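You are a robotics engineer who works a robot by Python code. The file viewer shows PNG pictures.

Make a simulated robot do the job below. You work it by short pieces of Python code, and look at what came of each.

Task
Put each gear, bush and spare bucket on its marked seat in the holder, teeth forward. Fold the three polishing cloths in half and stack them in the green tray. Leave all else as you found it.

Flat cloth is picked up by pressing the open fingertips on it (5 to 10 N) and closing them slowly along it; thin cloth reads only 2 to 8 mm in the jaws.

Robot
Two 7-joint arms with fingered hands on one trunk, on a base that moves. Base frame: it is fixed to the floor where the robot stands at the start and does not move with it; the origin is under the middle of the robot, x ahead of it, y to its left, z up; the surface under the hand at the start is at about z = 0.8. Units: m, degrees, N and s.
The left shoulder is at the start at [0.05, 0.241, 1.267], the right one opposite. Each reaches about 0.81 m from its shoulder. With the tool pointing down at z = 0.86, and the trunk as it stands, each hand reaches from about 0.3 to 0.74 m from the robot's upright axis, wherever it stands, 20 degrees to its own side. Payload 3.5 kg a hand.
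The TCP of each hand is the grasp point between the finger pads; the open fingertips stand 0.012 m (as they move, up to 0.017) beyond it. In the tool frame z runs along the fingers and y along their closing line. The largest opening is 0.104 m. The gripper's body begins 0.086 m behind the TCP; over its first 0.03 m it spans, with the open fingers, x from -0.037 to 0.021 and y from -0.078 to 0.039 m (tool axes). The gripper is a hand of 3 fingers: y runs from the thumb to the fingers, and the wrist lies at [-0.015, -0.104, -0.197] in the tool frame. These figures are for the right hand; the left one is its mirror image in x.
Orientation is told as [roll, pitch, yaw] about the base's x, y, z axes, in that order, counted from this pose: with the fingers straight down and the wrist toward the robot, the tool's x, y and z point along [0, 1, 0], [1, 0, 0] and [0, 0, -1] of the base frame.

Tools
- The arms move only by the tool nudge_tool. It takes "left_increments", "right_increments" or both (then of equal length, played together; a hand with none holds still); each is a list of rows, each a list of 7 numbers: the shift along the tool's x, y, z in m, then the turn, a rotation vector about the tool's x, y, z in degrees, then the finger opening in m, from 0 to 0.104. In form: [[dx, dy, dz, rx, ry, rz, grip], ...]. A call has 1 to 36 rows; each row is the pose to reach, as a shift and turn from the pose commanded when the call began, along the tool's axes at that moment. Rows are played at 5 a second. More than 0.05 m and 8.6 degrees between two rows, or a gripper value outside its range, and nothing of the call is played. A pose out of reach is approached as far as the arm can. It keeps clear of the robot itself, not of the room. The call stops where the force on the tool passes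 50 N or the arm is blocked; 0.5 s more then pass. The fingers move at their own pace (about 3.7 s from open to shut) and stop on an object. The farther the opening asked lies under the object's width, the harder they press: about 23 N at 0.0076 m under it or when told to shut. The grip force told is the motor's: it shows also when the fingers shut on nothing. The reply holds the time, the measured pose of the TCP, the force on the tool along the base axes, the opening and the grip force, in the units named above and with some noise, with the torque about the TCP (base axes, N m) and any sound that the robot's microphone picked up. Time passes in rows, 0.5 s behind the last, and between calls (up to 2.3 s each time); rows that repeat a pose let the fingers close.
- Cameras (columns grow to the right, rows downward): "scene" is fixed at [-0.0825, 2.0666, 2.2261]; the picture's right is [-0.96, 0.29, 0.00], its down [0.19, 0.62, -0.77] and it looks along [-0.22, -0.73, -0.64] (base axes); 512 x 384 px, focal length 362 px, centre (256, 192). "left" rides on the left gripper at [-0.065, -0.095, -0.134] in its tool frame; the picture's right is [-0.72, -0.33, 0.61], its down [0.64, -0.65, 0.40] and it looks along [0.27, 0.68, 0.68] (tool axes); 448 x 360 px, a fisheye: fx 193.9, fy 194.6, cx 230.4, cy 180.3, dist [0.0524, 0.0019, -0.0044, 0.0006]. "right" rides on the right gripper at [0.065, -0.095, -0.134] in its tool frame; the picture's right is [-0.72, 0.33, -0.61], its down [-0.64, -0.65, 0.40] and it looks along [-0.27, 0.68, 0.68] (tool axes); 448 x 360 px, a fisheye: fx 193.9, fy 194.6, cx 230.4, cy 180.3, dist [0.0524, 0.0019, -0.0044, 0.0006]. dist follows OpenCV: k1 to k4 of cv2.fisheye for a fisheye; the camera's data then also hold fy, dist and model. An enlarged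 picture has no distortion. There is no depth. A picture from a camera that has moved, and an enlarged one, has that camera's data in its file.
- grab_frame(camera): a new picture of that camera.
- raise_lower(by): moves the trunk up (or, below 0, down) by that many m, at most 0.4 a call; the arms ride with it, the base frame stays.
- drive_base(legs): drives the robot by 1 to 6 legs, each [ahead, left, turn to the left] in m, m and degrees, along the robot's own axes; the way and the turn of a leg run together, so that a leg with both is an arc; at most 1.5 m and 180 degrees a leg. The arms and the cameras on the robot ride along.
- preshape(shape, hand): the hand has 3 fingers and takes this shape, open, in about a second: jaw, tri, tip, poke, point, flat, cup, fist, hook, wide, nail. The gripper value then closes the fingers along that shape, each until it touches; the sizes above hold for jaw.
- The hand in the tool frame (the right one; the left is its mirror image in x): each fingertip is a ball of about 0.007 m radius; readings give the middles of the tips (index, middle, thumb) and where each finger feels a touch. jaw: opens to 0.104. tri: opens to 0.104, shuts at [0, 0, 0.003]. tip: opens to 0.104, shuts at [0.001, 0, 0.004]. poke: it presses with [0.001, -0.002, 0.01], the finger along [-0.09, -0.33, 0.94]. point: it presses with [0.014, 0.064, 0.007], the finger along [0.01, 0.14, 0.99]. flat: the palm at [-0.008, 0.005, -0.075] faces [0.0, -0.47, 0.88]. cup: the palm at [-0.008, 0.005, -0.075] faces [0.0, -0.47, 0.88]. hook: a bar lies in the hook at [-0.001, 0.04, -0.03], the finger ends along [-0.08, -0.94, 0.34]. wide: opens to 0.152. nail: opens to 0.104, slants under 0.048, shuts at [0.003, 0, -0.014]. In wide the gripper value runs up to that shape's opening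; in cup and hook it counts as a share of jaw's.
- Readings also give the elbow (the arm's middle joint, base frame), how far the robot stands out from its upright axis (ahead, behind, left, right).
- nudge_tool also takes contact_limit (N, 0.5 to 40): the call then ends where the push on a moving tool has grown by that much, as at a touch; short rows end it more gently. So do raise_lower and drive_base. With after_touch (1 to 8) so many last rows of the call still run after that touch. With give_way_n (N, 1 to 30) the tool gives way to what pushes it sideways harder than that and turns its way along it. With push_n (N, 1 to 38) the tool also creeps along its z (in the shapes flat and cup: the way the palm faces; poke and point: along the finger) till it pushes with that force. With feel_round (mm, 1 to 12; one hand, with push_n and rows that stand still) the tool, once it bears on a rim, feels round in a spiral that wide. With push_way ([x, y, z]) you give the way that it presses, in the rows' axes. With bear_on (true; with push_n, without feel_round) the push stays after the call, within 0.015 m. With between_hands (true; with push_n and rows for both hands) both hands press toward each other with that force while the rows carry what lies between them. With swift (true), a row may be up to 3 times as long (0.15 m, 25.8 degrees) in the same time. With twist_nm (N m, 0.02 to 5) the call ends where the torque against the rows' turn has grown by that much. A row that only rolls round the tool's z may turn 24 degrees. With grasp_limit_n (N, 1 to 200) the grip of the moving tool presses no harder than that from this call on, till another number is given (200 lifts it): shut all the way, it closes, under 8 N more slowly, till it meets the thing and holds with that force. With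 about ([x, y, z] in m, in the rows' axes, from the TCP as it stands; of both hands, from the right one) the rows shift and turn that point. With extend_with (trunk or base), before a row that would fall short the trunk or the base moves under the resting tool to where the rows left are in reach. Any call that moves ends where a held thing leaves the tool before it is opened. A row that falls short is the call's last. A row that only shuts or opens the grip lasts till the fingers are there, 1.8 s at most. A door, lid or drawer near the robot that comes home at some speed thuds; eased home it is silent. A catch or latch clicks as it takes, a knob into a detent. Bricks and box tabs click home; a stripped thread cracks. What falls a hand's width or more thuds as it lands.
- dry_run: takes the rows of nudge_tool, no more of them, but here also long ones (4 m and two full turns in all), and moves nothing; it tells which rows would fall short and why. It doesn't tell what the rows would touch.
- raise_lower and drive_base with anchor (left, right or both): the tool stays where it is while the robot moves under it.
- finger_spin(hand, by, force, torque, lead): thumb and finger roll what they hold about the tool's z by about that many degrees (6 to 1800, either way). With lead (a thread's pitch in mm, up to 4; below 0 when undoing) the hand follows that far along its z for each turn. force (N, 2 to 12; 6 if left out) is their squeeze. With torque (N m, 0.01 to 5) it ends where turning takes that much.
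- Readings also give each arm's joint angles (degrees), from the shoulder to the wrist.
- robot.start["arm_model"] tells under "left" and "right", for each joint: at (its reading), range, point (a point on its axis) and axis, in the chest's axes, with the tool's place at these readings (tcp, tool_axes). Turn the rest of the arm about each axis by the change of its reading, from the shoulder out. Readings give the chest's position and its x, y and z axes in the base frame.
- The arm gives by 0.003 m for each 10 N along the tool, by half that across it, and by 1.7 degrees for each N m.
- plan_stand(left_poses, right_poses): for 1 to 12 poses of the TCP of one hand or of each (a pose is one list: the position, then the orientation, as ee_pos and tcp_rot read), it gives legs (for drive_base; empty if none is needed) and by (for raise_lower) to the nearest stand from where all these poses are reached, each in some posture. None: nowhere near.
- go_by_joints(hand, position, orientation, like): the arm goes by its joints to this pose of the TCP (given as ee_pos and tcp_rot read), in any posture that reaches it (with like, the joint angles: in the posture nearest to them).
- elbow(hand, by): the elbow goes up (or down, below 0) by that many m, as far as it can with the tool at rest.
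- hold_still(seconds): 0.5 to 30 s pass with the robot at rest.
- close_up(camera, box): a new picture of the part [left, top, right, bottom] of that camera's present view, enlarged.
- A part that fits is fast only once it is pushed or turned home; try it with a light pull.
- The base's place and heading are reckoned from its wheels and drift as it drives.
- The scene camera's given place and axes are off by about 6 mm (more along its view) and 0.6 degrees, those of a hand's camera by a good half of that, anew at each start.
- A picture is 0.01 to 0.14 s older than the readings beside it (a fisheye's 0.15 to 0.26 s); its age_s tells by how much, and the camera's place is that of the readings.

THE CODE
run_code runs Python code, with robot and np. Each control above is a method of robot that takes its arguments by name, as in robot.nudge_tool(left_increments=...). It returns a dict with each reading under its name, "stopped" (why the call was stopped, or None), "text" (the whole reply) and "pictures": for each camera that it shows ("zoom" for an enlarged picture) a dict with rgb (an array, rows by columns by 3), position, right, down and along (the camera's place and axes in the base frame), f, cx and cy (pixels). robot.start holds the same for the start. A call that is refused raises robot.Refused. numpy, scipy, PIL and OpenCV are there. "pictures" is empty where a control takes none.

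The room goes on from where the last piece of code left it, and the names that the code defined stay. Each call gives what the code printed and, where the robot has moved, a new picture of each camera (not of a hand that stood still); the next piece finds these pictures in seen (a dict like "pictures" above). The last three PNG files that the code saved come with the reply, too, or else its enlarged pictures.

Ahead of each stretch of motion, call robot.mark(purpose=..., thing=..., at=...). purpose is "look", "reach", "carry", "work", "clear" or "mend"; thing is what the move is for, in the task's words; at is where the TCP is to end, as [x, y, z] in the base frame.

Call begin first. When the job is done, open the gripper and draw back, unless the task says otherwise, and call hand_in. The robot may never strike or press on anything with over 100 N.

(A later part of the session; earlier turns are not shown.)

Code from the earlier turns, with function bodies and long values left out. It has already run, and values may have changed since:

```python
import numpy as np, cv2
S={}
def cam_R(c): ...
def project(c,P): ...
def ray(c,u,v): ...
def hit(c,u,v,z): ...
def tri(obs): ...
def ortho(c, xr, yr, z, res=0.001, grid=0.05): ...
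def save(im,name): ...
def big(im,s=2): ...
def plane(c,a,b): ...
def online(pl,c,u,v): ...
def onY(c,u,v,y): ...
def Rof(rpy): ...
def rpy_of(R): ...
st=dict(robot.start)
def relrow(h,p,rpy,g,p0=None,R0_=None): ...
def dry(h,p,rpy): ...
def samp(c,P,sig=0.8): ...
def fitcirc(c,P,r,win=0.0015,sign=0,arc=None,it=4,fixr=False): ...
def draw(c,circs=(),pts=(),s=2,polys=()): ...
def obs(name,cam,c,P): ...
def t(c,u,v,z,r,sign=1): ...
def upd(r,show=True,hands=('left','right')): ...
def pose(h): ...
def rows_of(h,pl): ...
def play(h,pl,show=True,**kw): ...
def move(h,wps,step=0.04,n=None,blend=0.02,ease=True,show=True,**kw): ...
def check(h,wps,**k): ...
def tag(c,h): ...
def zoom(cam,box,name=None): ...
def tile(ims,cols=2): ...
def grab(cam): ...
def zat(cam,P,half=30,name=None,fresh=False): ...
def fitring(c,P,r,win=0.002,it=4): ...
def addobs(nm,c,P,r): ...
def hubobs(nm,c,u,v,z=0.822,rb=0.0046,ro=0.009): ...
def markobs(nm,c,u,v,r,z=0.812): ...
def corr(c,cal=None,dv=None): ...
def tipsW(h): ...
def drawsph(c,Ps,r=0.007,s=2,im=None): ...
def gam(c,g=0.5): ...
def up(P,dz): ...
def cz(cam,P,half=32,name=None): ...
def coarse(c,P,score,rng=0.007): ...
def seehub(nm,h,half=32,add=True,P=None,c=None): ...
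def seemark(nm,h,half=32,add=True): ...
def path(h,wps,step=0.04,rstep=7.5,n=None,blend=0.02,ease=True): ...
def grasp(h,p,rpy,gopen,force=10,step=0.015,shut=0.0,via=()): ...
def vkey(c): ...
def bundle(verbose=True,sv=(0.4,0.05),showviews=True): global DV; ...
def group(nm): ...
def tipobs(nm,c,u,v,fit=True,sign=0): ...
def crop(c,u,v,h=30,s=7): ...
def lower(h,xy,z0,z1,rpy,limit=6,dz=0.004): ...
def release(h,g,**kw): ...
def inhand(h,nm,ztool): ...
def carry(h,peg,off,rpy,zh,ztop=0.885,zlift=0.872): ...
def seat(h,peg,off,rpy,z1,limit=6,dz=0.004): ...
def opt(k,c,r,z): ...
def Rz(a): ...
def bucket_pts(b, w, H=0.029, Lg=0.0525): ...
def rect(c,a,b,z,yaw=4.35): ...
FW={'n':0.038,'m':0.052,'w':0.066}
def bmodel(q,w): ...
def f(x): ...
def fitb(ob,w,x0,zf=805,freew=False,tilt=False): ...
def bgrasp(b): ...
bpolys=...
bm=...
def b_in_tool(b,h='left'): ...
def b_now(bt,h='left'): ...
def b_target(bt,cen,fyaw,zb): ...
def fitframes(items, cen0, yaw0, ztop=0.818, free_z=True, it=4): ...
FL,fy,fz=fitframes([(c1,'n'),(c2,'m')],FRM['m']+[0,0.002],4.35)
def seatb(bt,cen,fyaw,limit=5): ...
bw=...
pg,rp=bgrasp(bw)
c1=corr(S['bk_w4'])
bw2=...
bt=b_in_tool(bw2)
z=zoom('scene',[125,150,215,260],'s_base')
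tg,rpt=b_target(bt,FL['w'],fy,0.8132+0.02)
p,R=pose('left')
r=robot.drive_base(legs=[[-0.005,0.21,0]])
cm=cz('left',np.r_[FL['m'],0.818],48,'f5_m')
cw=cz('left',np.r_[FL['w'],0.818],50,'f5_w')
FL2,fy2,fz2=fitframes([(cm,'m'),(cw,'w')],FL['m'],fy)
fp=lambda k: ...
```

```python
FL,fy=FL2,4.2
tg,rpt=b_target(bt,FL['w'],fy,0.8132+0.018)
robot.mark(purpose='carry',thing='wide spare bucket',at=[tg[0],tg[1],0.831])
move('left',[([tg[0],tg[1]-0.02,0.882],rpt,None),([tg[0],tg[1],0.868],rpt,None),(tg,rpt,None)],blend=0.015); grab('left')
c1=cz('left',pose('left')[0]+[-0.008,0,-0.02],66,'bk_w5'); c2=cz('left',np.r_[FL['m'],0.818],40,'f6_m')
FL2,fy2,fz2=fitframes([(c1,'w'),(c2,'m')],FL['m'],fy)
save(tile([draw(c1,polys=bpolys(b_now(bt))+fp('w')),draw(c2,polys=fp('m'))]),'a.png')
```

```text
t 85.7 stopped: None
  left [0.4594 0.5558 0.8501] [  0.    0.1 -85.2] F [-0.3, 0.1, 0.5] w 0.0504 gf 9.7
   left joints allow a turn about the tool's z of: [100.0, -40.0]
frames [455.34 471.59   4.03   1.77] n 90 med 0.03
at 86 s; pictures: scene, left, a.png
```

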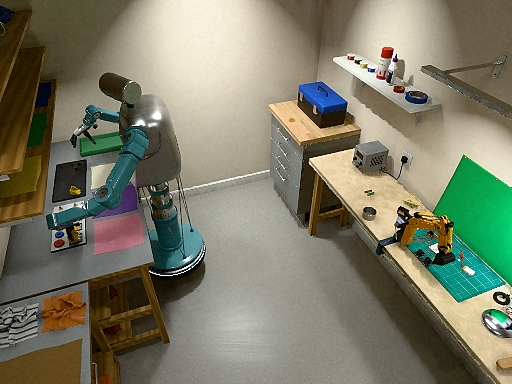

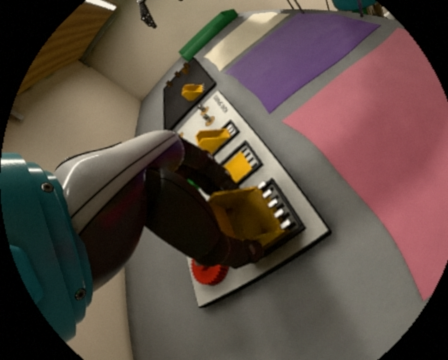

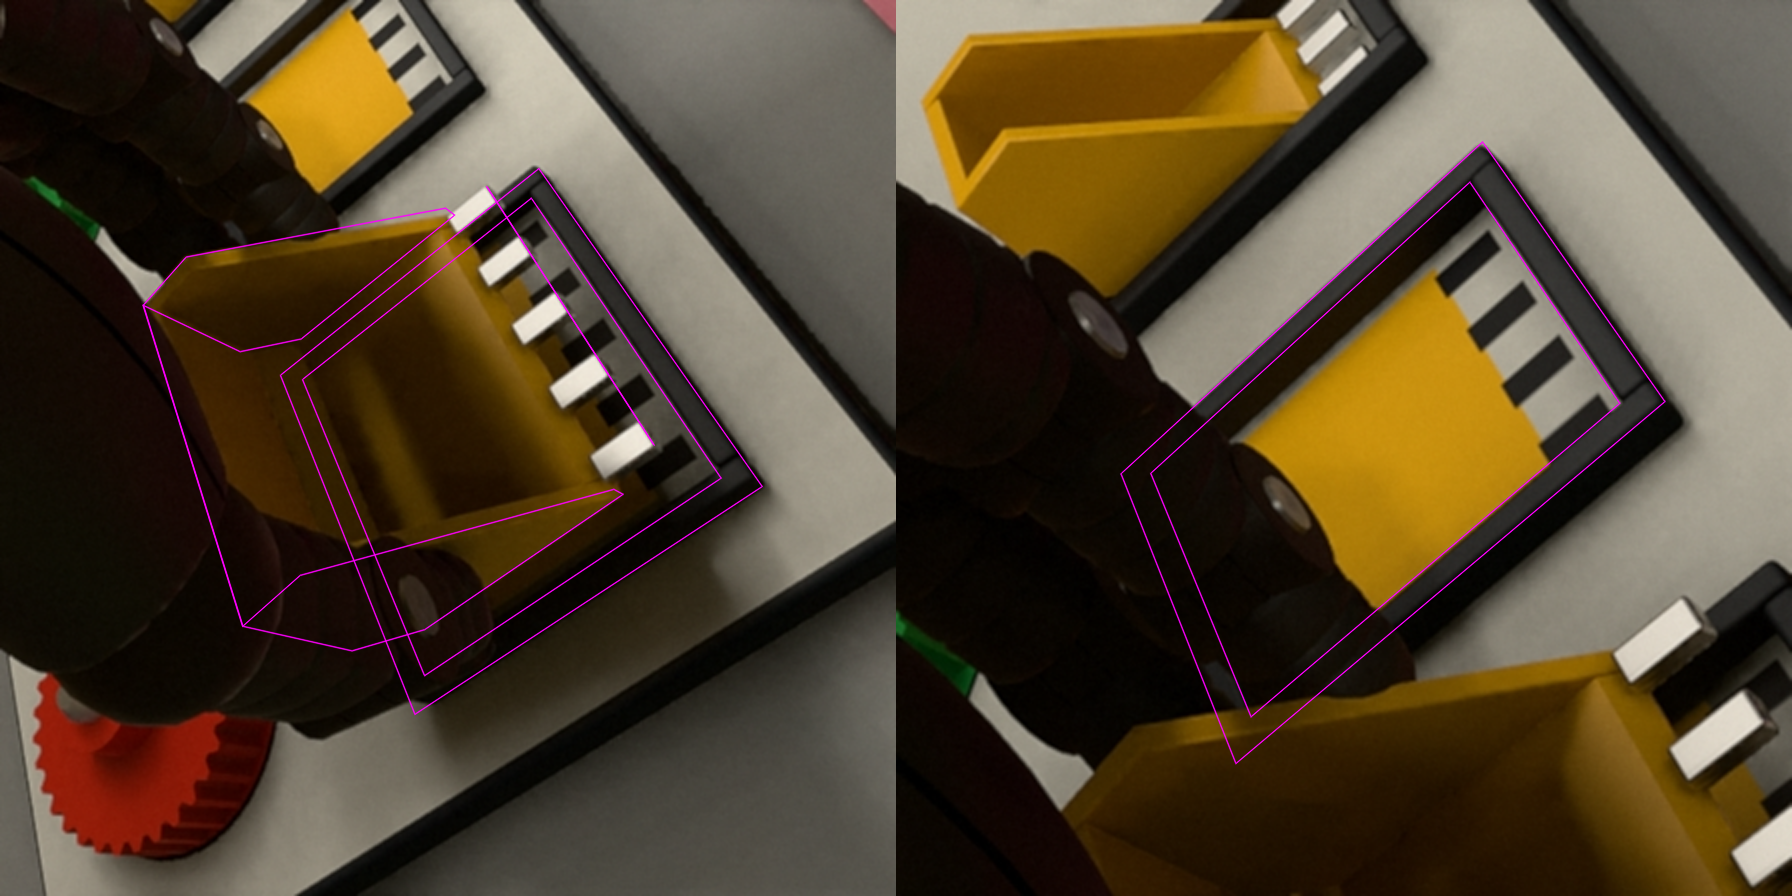

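```python
seatb(bt,(FL2['w']+FL['w'])/2,4.15); grab('left')
c1=cz('left',pose('left')[0]+[-0.008,0,-0.012],62,'bk_w6'); save(big(gam(c1,0.7)['rgb']),'a.png')
```

```text
corr mm [ -0.3  -0.2 -20.4] 0.1
t 87.6 stopped: stopped in row 7 (left hand): the force on the tool changed by as much as was asked; the commanded pose now lies on the row's line, as far along as the tool got
  left [0.4597 0.5553 0.8363] [  0.    0.2 -85.2] F [0.2, 0.3, 0.2] w 0.0508 gf 9.8
   left joints allow a turn about the tool's z of: [90.0, -40.0] | stopped in row 7 (left hand): the force on the tool changed by as much as was asked; the commanded pose now lies on the row's line, as far along as the tool got
at 88 s; pictures: scene, left, a.png
```

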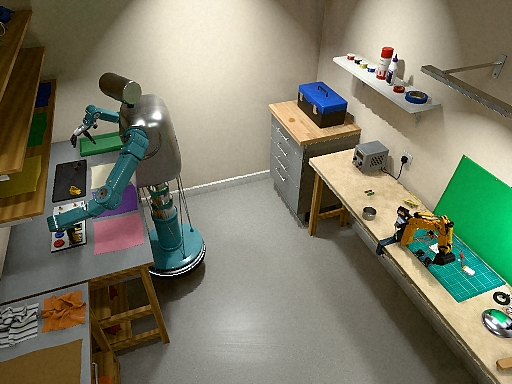

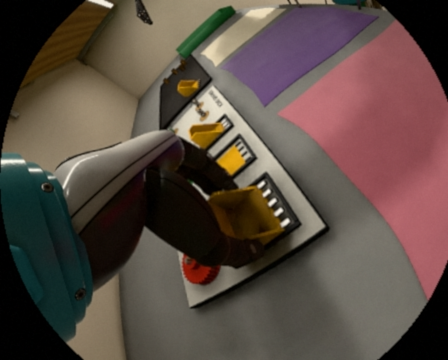

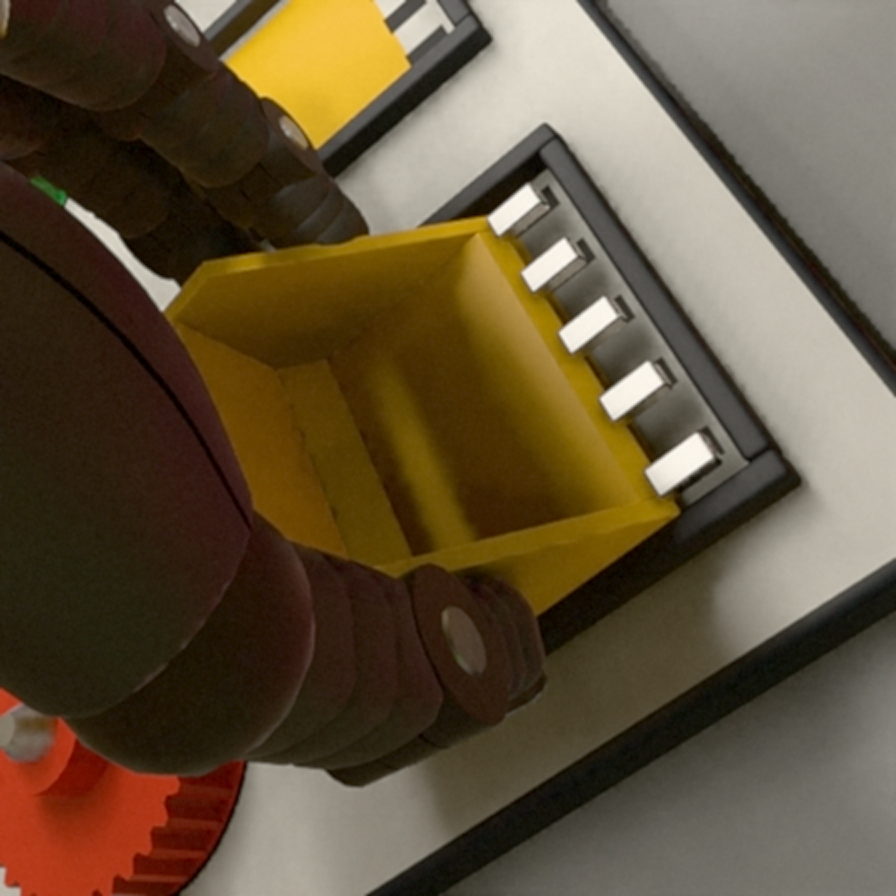

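```python
print(st['left_fingertips'],st.get('left_touch'))
c2=cz('left',np.r_[FL['m'],0.818],40,'f7_m')
FL2,fy2,fz2=fitframes([(c1,'w'),(c2,'m')],FL['m'],fy)
b2=fitb([(c1,'backR',166/2,313/2),(c1,'peakR',205/2,262/2),(c1,'toothR',529/2,183/2),(c1,'toothL',717/2,460/2),(c1,'lipL',680/2,513/2)],55.5,b_now(bt)[:3],zf=b_now(bt)[4]); print(b_in_tool(b2),bt)
print('back mid in frame',Rz(fy2).T@np.r_[b2[:2]-FL2['w']*1000,0],b2[2]-fy2)
c3=cz('left',np.r_[FL2['w'],0.818]+[-0.015,0.025,0],25); c4=cz('left',np.r_[FL2['w'],0.818]+[-0.015,-0.028,0],25)
save(tile([draw(gam(c3,0.6),polys=fp('w')),draw(gam(c4,0.6),polys=fp('w'))]),'a.png')
```

```text
[[-0.0056, 0.0318, 0.004], [0.0111, 0.0323, 0.0039], [-0.0009, -0.0337, 0.0032]] [[-0.006, 0.0263, 0.0043], [0.0112, 0.0263, 0.0036], [-0.0008, -0.0294, 0.0037]]
frames [455.39 468.9    4.09   0.93] n 94 med 0.05
bucket [476.  557.8   4.6  55.5 817.5] res 3.2
(array([ 0.01640678, -0.00105289,  0.01876747]), np.float64(89.81595768196485), np.float64(55.512412408067114)) (array([ 0.01669734, -0.00125428,  0.01873788]), np.float64(89.27526167714534), np.float64(55.53928729508007))
back mid in frame [26.8548935   2.19437292  0.        ] 0.5222746529063667
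at 88 s; pictures: a.png
```

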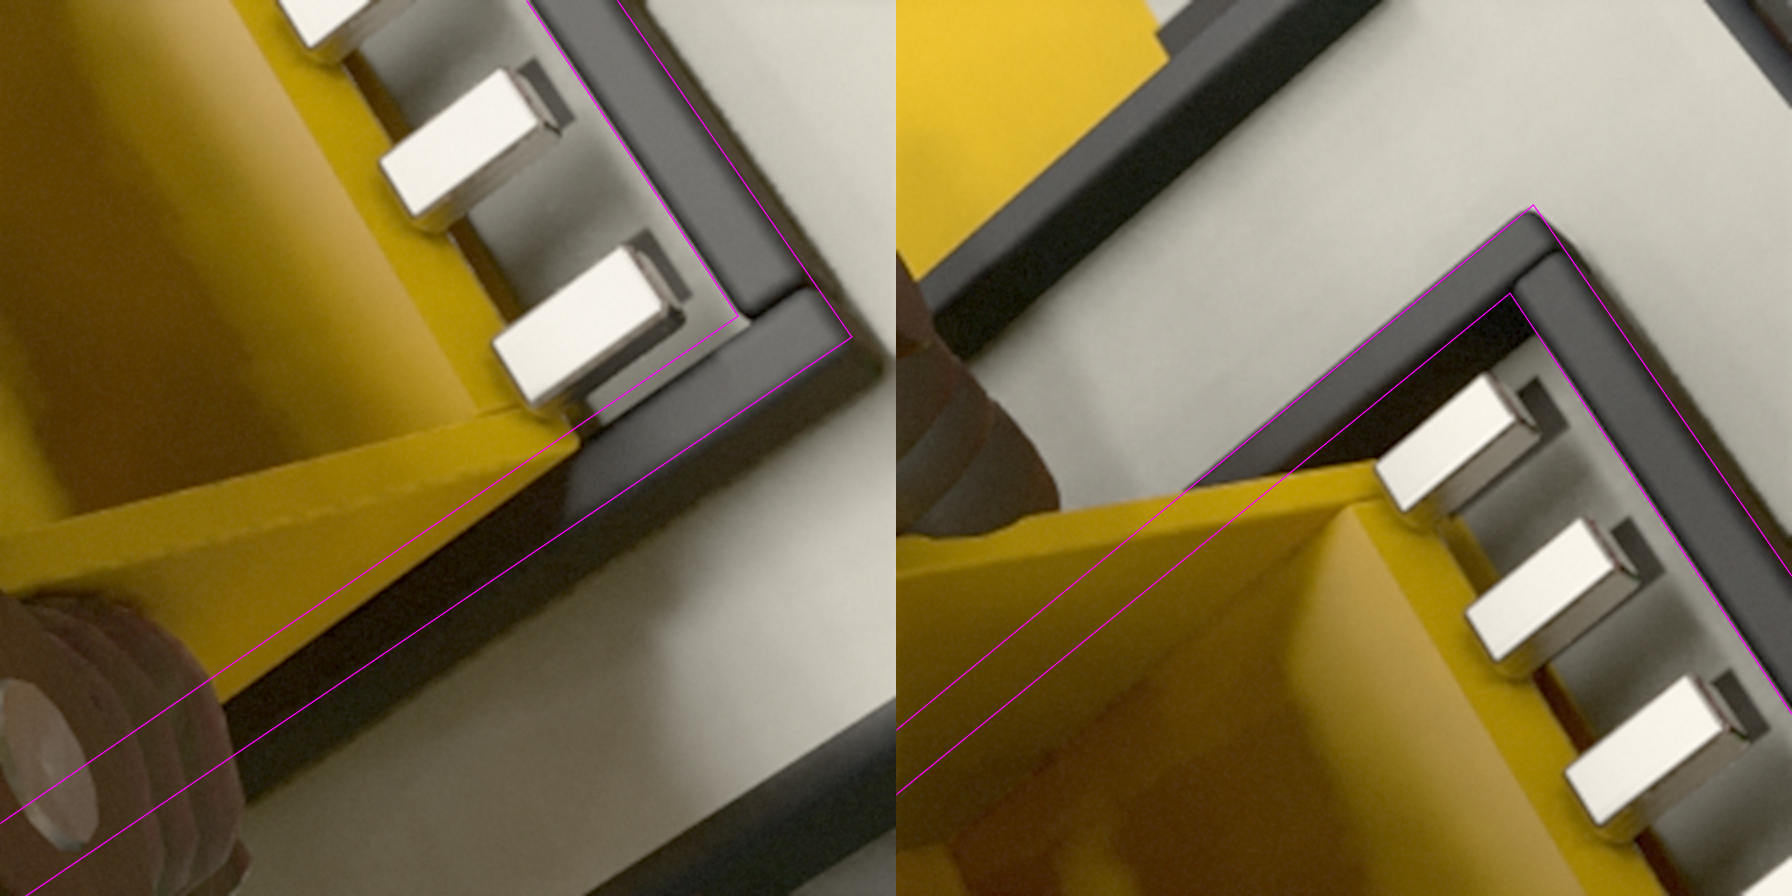

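```python
upd(robot.hold_still(seconds=0.5),hands=('left',)); grab('left')
c1=cz('left',pose('left')[0]+[-0.008,0,-0.012],62,'bk_w7'); c2=cz('left',np.r_[FL['m'],0.818],40,'f7_m')
FL2,fy2,fz2=fitframes([(c1,'w'),(c2,'m')],FL['m'],fy)
c3=cz('left',np.r_[FL2['w'],0.818]+[-0.015,0.025,0],25); c4=cz('left',np.r_[FL2['w'],0.818]+[-0.015,-0.028,0],25)
save(tile([draw(gam(c3,0.6),polys=fp('w')+bpolys(b_now(bt))),draw(gam(c4,0.6),polys=fp('w')+bpolys(b_now(bt)))]),'a.png')
b2=b_now(bt); print('back mid in frame',Rz(fy2).T@np.r_[b2[:2]-FL2['w']*1000,0],b2[2]-fy2)
```

```text
t 88.1 stopped: None
  left [0.4598 0.5554 0.8363] [  0.    0.1 -85.2] F [0.3, 0.4, -0.1] w 0.0508 gf 10.2
frames [455.66 468.91   4.07   0.66] n 94 med 0.06
back mid in frame [26.93900814  2.48125894  0.        ] 0.008454389088243808
at 88 s; pictures: scene, a.png
```

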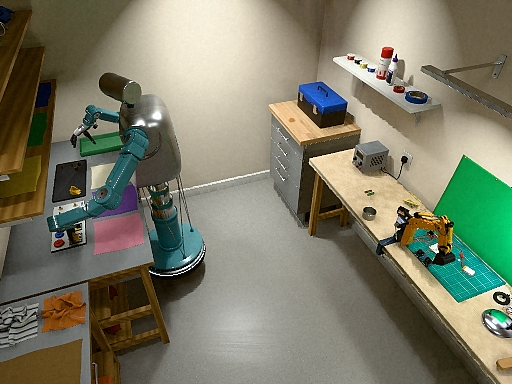

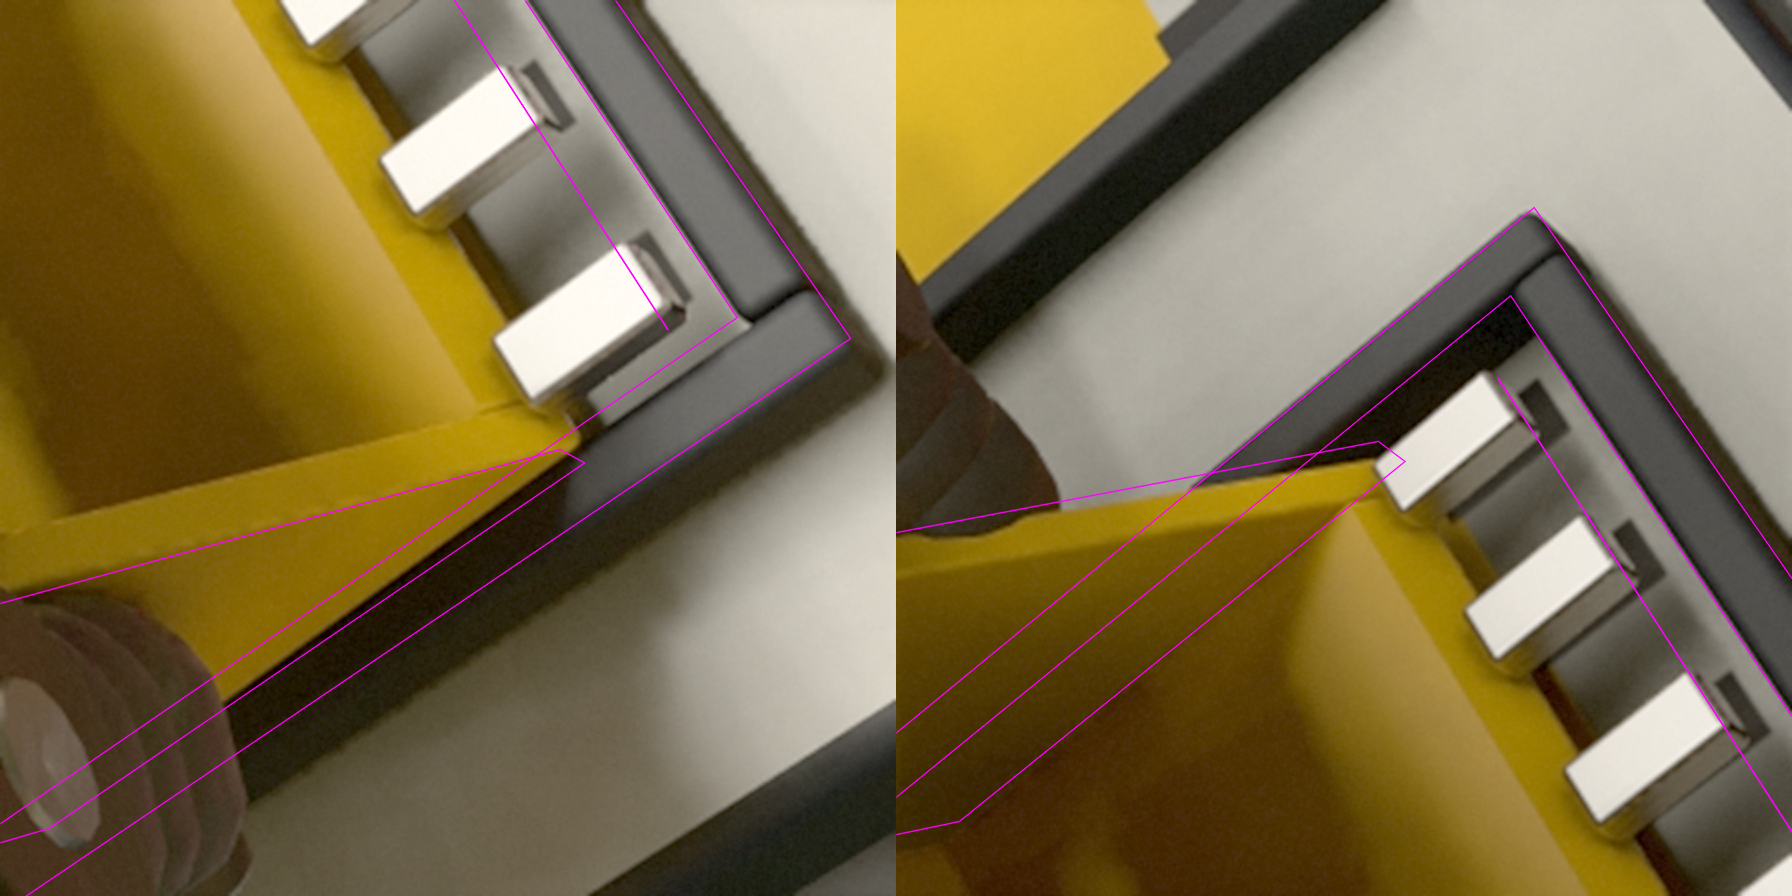

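```python
o=lambda k,z:ortho(gam(corr(S[k]),0.6),(0.405,0.475),(0.43,0.61),z,0.00012,0.01)
save(np.vstack([o('bk_w5',0.819),o('bk_w7',0.819)]),'a.png')
```

```text
at 88 s; pictures: a.png
```

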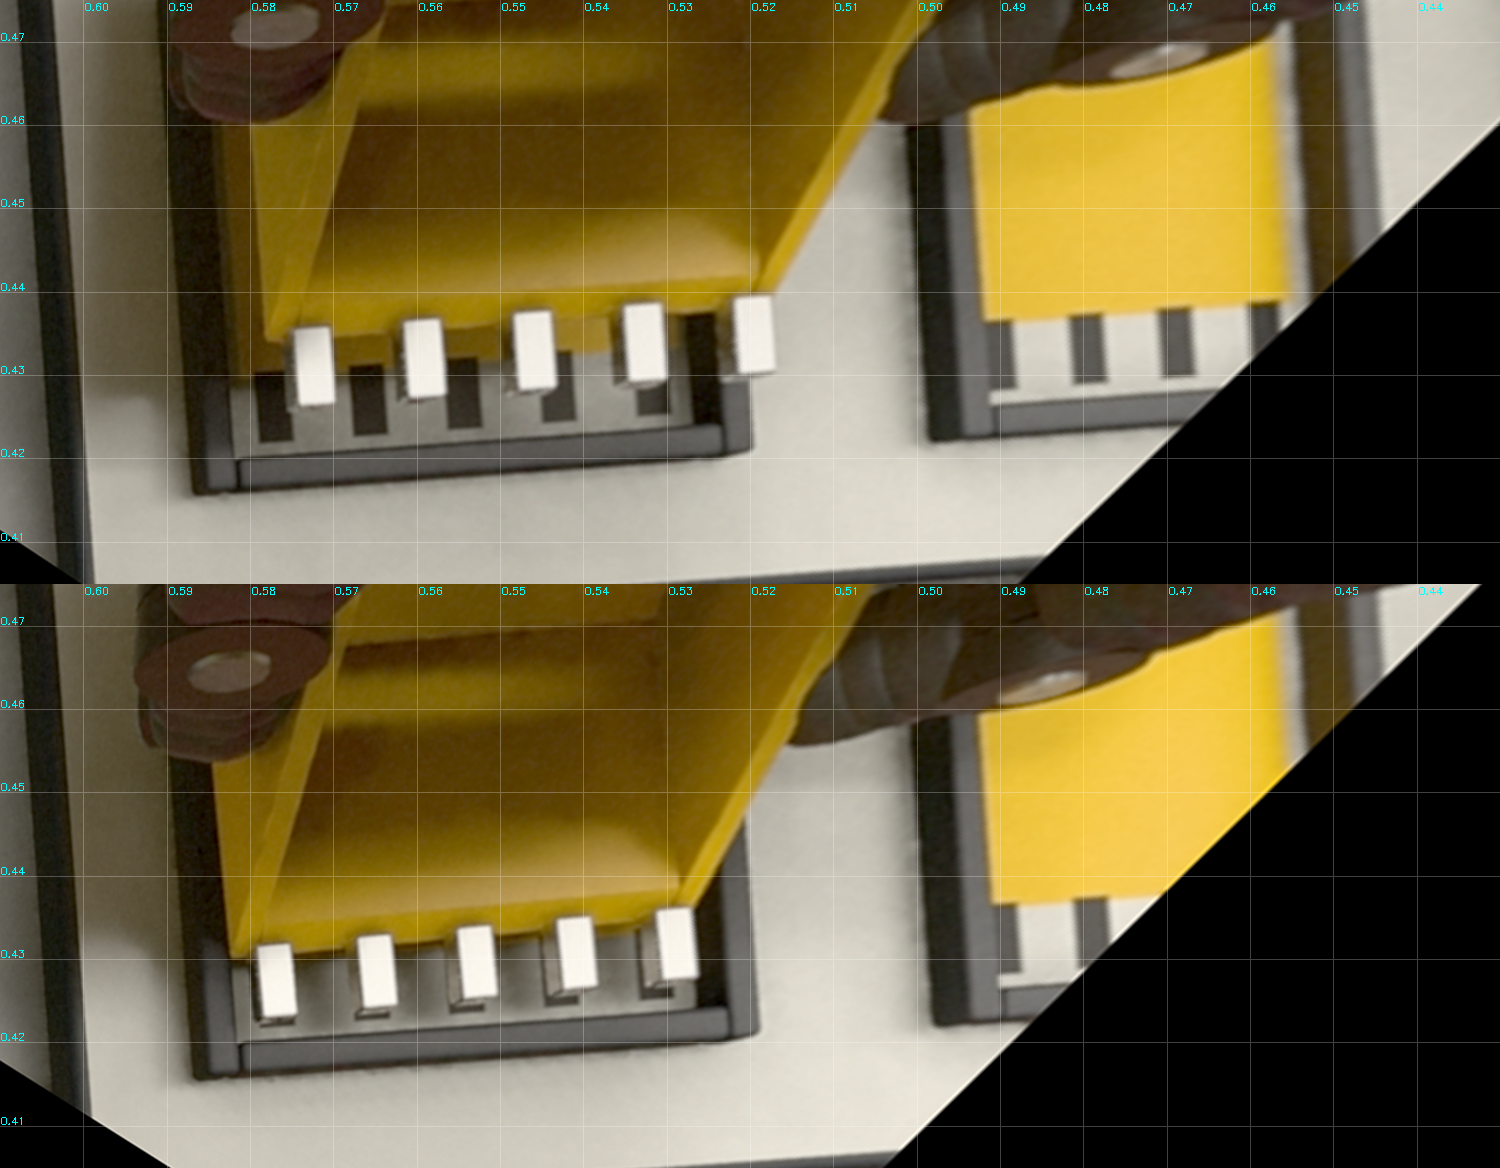

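```python
p,R=pose('left'); rpt=(0,0,-85.2)
robot.mark(purpose='carry',thing='wide spare bucket',at=[p[0]-0.0004,p[1]-0.0022,0.831])
xy=[p[0]-0.0004,p[1]-0.0022]
pl=[(np.array(xy+[z]),Rof(rpt),0.0) for z in (0.8368,0.835,0.8325,0.8303,0.8303)]
play('left',pl,contact_limit=6); grab('left')
c1=cz('left',pose('left')[0]+[-0.008,0,-0.012],62,'bk_w8')
save(o('bk_w8',0.819),'a.png')
```

```text
t 89.3 stopped: None
  left [0.4596 0.5532 0.8308] [  0.    0.  -85.3] F [-1.1, 0.6, 3.1] w 0.0508 gf 10.3
   left joints allow a turn about the tool's z of: [90.0, -40.0]
at 89 s; pictures: scene, left, a.png
```

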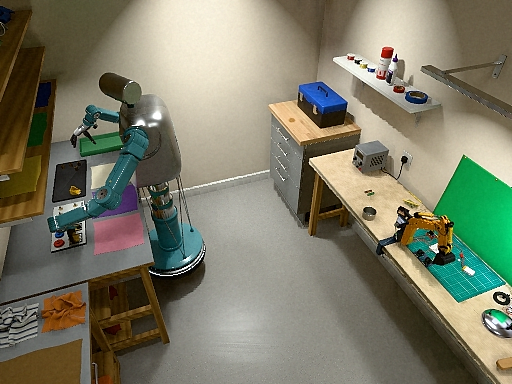

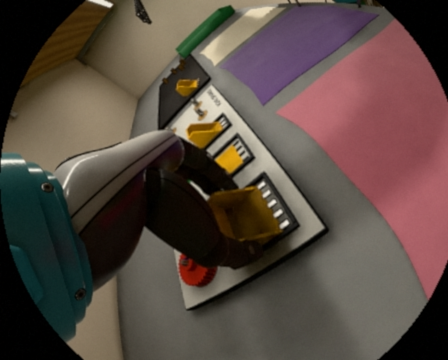

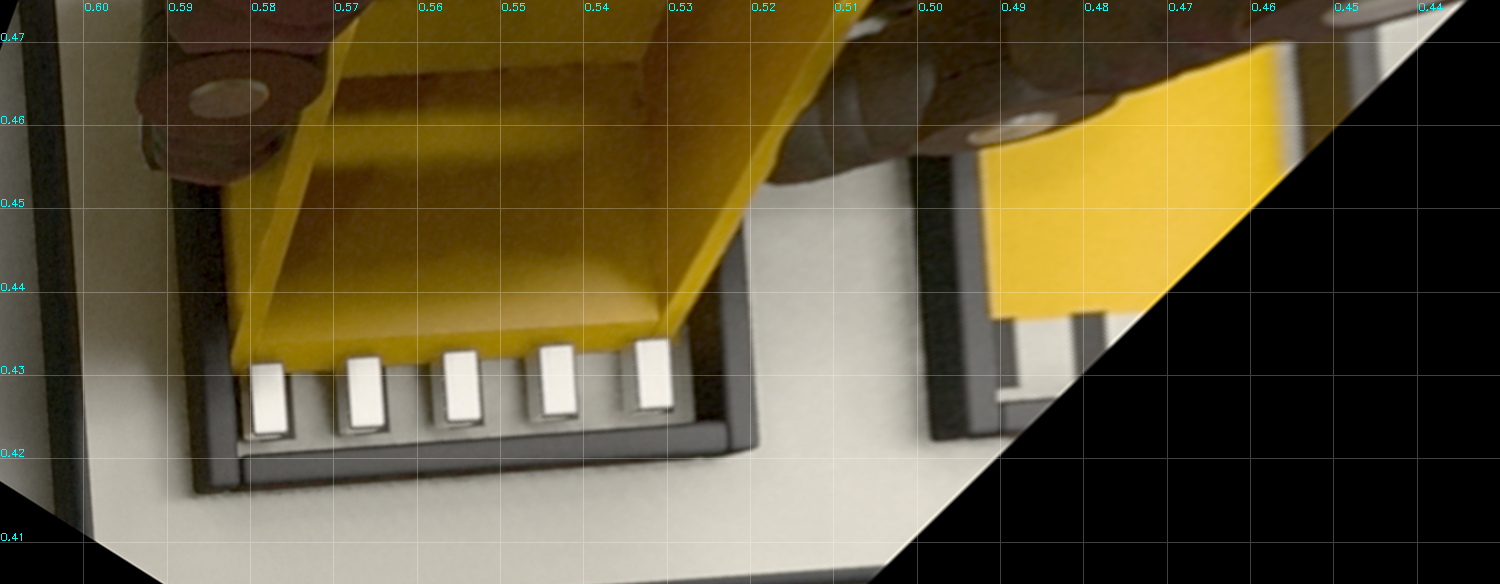

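```python
robot.mark(purpose='clear',thing='wide spare bucket',at=[0.4596,0.553,0.882])
release('left',0.065)
pg,rp=bgrasp(bm); p,R=pose('left'); rp0=(0,0,rpy_of(R)[2])
w=[([p[0],p[1],0.882],rp0,0.065),([0.483,0.18,0.886],rp,0.056),([pg[0],pg[1],0.878],rp,0.056),([pg[0],pg[1],0.86],rp,0.056)]
ck=check('left',w+[(pg,rp,0.056)],blend=0.015); print(ck)
if ck.startswith('every'):
    robot.mark(purpose='reach',thing='middle spare bucket',at=list(pg))
    r=move('left',w,blend=0.015); grab('left')
    c1=cz('left',(0.48,0.138,0.82),50,'bk_m4'); save(draw(c1,polys=bpolys(bm)),'a.png')
```

```text
t 90.6 stopped: None
  left [0.46   0.5531 0.8298] [  0.    0.1 -85.2] F [-0.2, -0.1, 0.5] w 0.0637 gf 0.0
   left joints allow a turn about the tool's z of: [90.0, -40.0]
every row is in reach
t 93.9 stopped: None
  left [0.4854 0.1387 0.8605] [  0.    0.1 -99.8] F [-0.1, 0.4, 0.5] w 0.0556 gf 0.1
   left joints allow a turn about the tool's z of: [10.0, -140.0]
at 94 s; pictures: scene, left, a.png
```

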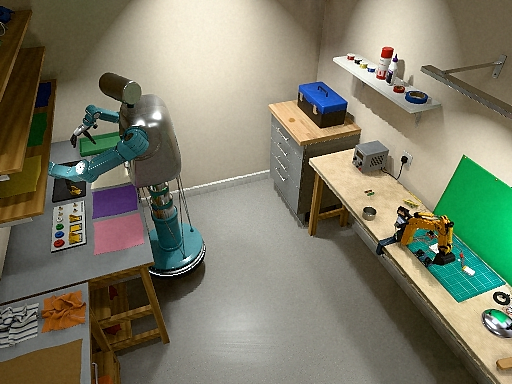

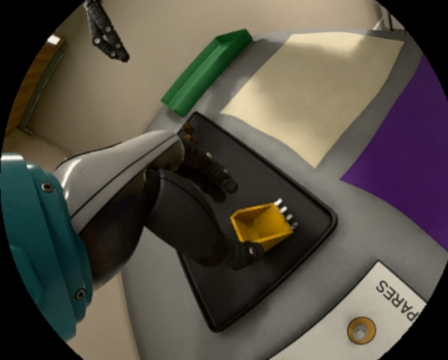

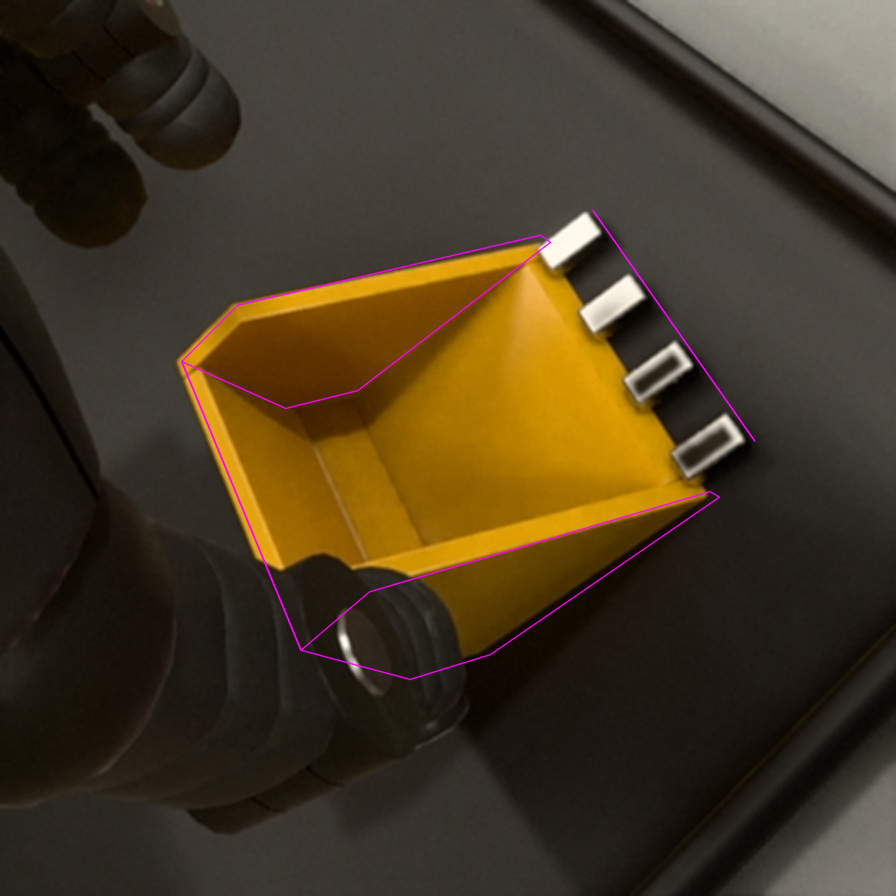

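```python
bm=fitb([(c1,k,u/2,v/2) for k,u,v in [('backR',177,361),('peakR',235,304),('toothR',589,211),('toothL',745,440),('lipL',710,495)]],41.5,bm[:3])
pg,rp=bgrasp(bm); pg=pg+Rof(rp)@np.array([0,0.001,0])
robot.mark(purpose='reach',thing='middle spare bucket',at=list(pg))
r=grasp('left',pg,rp,0.056,force=10)
print(st.get('left_touch'))
grab('left')
c1=cz('left',(0.477,0.138,0.82),55,'bk_m5'); save(draw(c1,polys=bpolys(bm)),'a.png')
```

```text
bucket [503.4 135.1 -10.   41.5 804.9] res 0.8
t 96.6 stopped: None
  left [0.4857 0.1376 0.8244] [  0.1   0.1 -99.8] F [0.4, 0.1, 1.0] w 0.0367 gf 9.9
   left joints allow a turn about the tool's z of: [0.0, -30.0]
[[-0.006, 0.0244, 0.0045], [0.0104, 0.0255, 0.0044], [0.0005, -0.0281, 0.0028]]
[[-0.0058, 0.0201, 0.0039], [0.0113, 0.0205, 0.0041], [0.0002, -0.0221, 0.0025]]
at 97 s; pictures: scene, left, a.png
```

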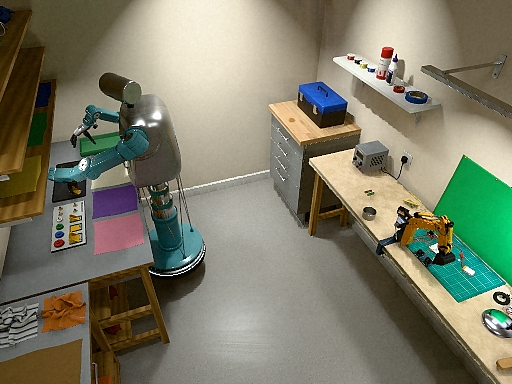

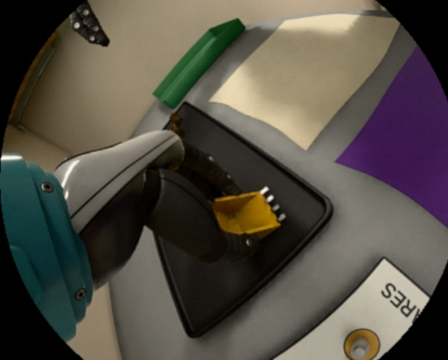

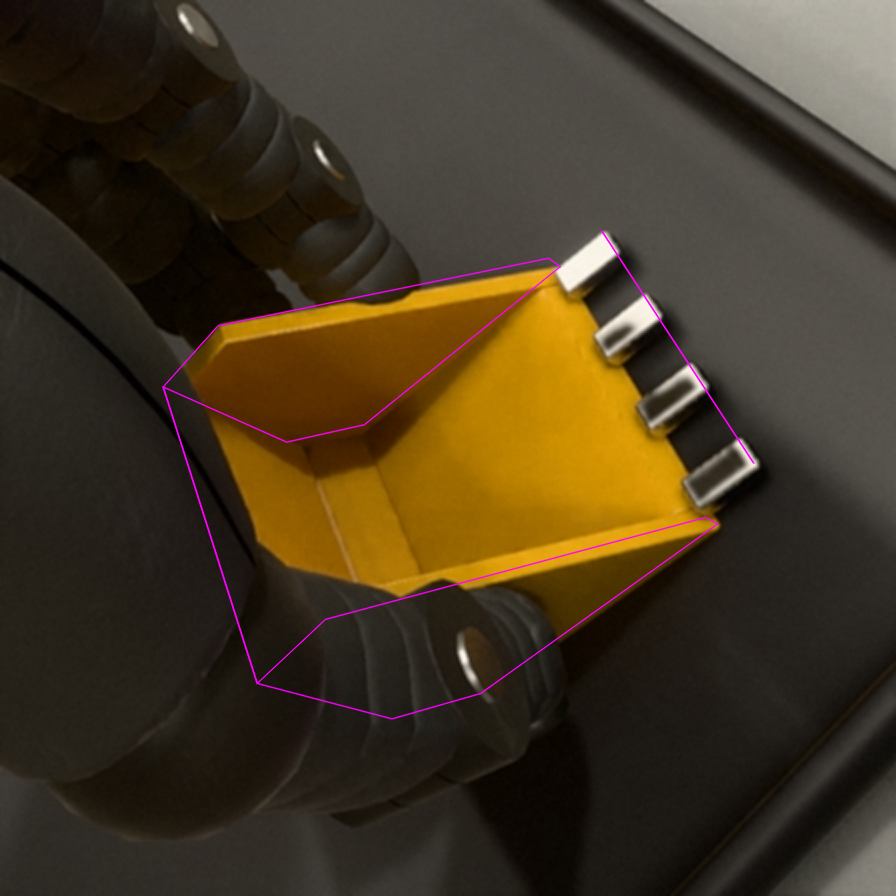

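```python
bm2=fitb([(c1,k,u/2,v/2) for k,u,v in [('peakR',220,324),('toothR',607,231),('toothL',759,463),('lipL',720,527)]],41.5,bm[:3]); bt=b_in_tool(bm2); print(bt)
cen=np.array([0.4552,0.470])
tg,rpt=b_target(bt,cen,4.1,0.8132+0.018); p,R=pose('left')
w=[([p[0],p[1],0.878],rp,None),([p[0]-0.003,p[1]+0.04,0.888],rp,None),([tg[0],tg[1]-0.03,0.89],rpt,None),([tg[0],tg[1],0.886],rpt,None),(tg,rpt,None)]
robot.mark(purpose='carry',thing='middle spare bucket',at=[tg[0],tg[1],0.831])
move('left',w,blend=0.012); grab('left')
c1=cz('left',pose('left')[0]+[-0.012,0.008,-0.025],62,'bk_m6')
save(ortho(gam(c1,0.6),(0.405,0.495),(0.42,0.54),0.819,0.0001,0.01),'a.png')
save(draw(c1,polys=bpolys(b_now(bt))),'b.png'); print(b_now(bt))
```

```text
bucket [503.  135.5 -10.4  41.5 805.1] res 1.1
(array([ 0.01737531, -0.00079804,  0.01933688]), np.float64(89.42683986975318), np.float64(41.50431980122492))
t 99.7 stopped: None
  left [0.4654 0.4694 0.8489] [  0.   -0.3 -85.8] F [-0.1, -0.3, 0.2] w 0.036 gf 10.2
   left joints allow a turn about the tool's z of: [110.0, -30.0]
[482.67761787 471.3674423    3.62683987  41.5043198  829.55920607]
at 100 s; pictures: scene, left, a.png, b.png
```

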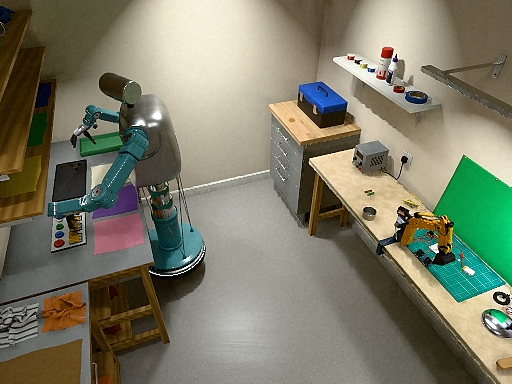

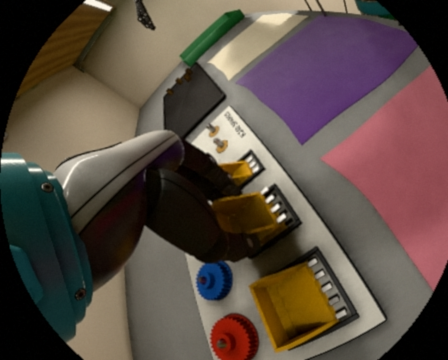

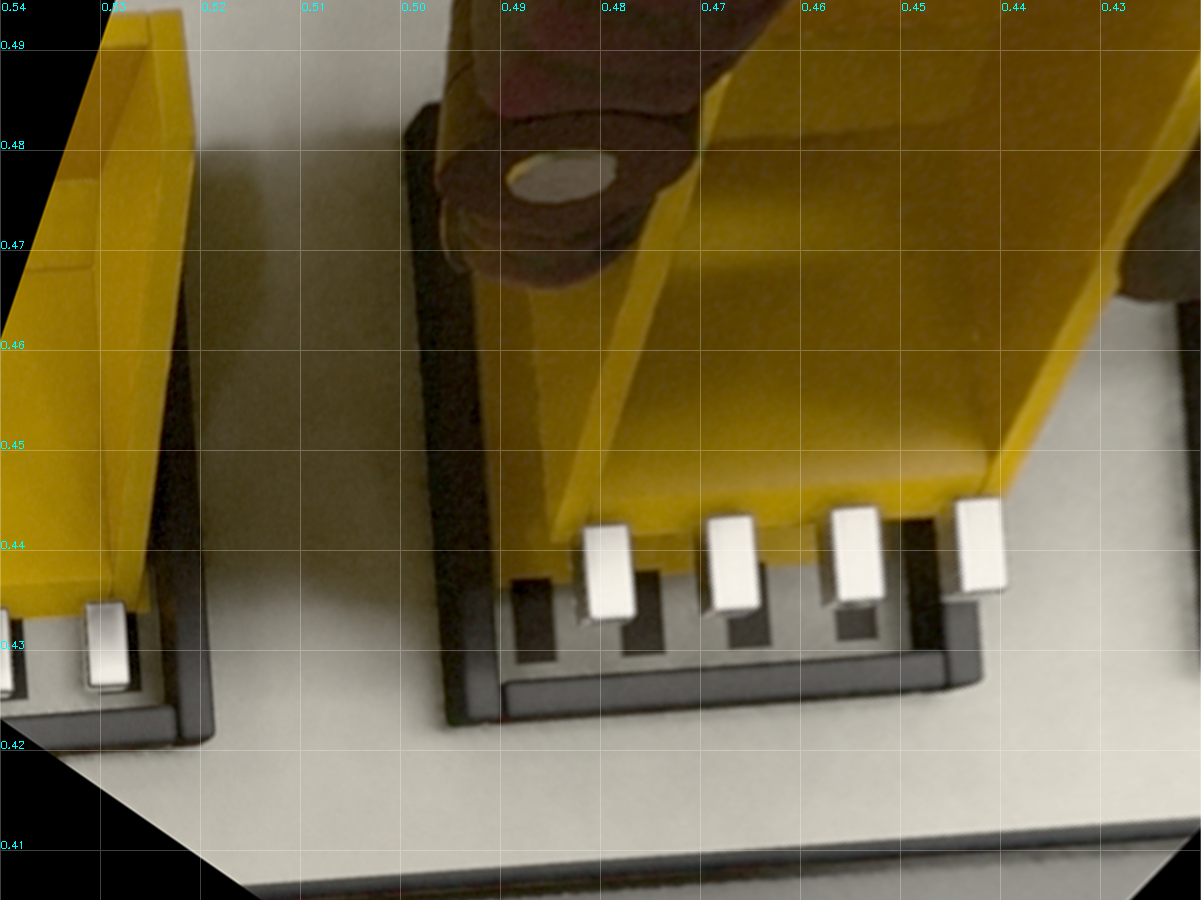

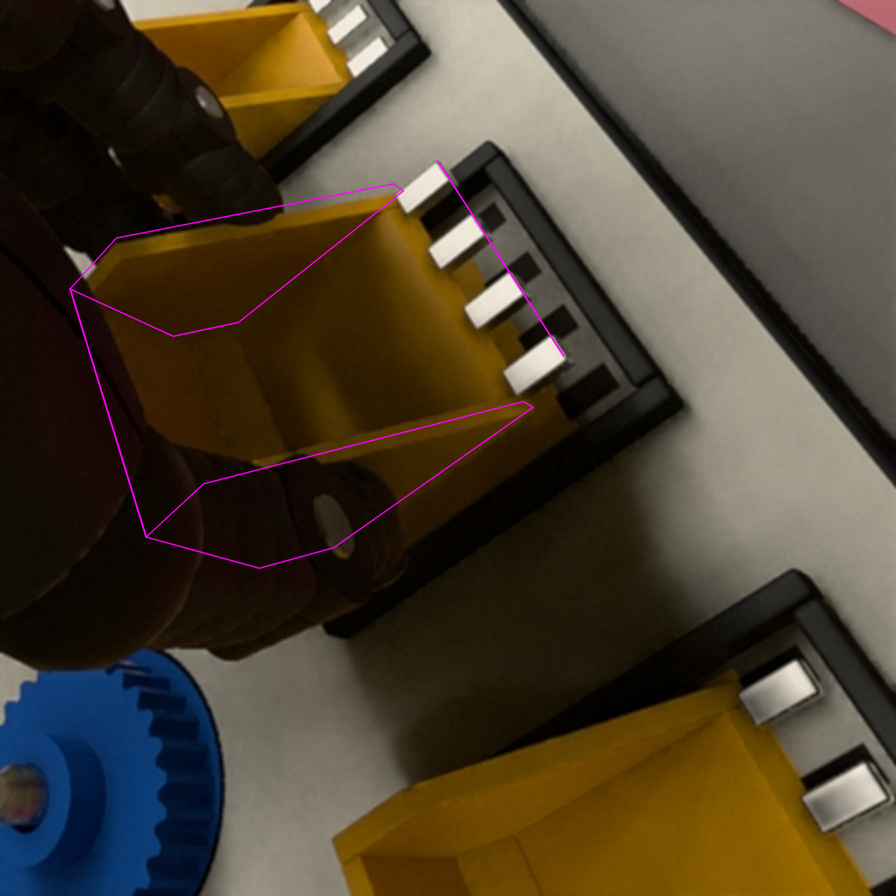

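```python
seatb(bt,np.array([0.4554,0.4691]),4.1,limit=6); grab('left')
c1=cz('left',pose('left')[0]+[-0.012,0.008,-0.015],62,'bk_m7')
save(ortho(gam(c1,0.6),(0.405,0.495),(0.42,0.54),0.819,0.00013,0.01),'a.png')
```

```text
corr mm [ -1.3  -0.6 -18.6] 0.5
t 101.4 stopped: None
  left [0.4638 0.4689 0.8316] [  0.   -0.3 -85.2] F [-0.1, 0.2, 2.8] w 0.0364 gf 9.5
   left joints allow a turn about the tool's z of: [110.0, -30.0]
at 101 s; pictures: scene, left, a.png
```

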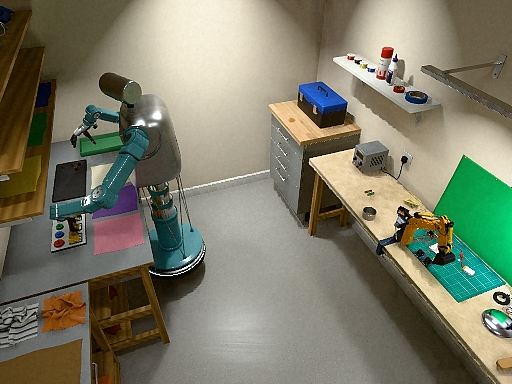

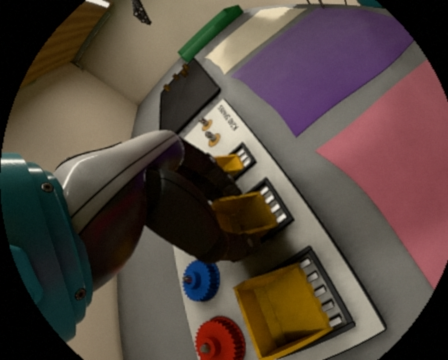

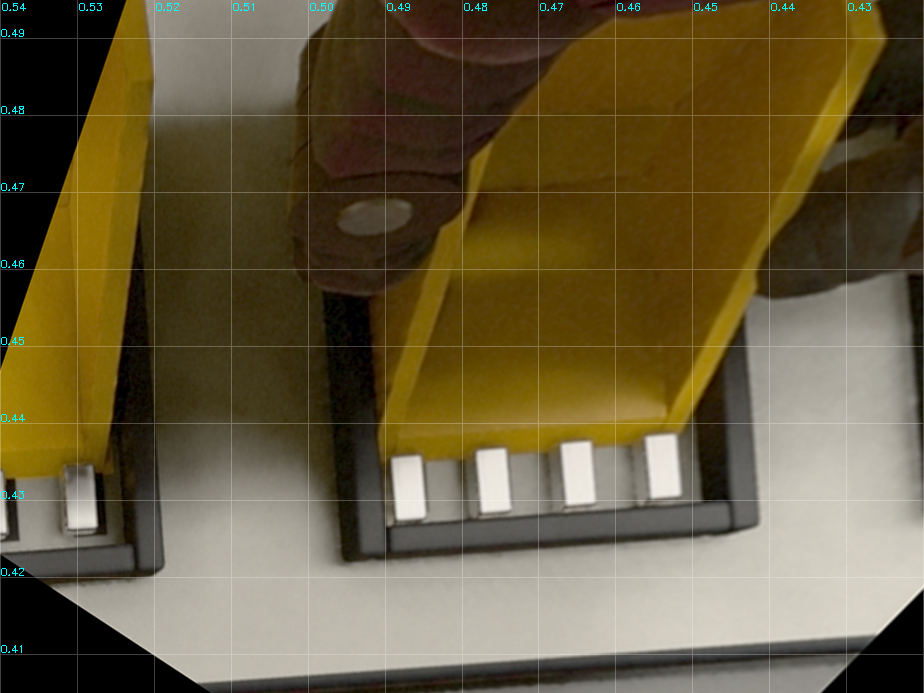

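```python
S['r2full']=grab('right'); grab('scene')
a=corr(zoom('right',[200,235,325,360],'r2_tray')); 
b=zoom('scene',[68,118,132,166],'s2_tray'); c=zoom('scene',[84,155,164,260],'s2_cloth')
d=cz('left',(0.33,-0.36,0.82),48,'l_tray')
save(tile([big(a['rgb']),big(d['rgb'])]),'a.png'); save(big(b['rgb']),'b.png')
save(ortho(corr(S['r2full']),(0.08,0.66),(-0.62,0.3),0.8,0.0007,0.05),'c.png')
```

```text
at 101 s; pictures: a.png, b.png, c.png
```

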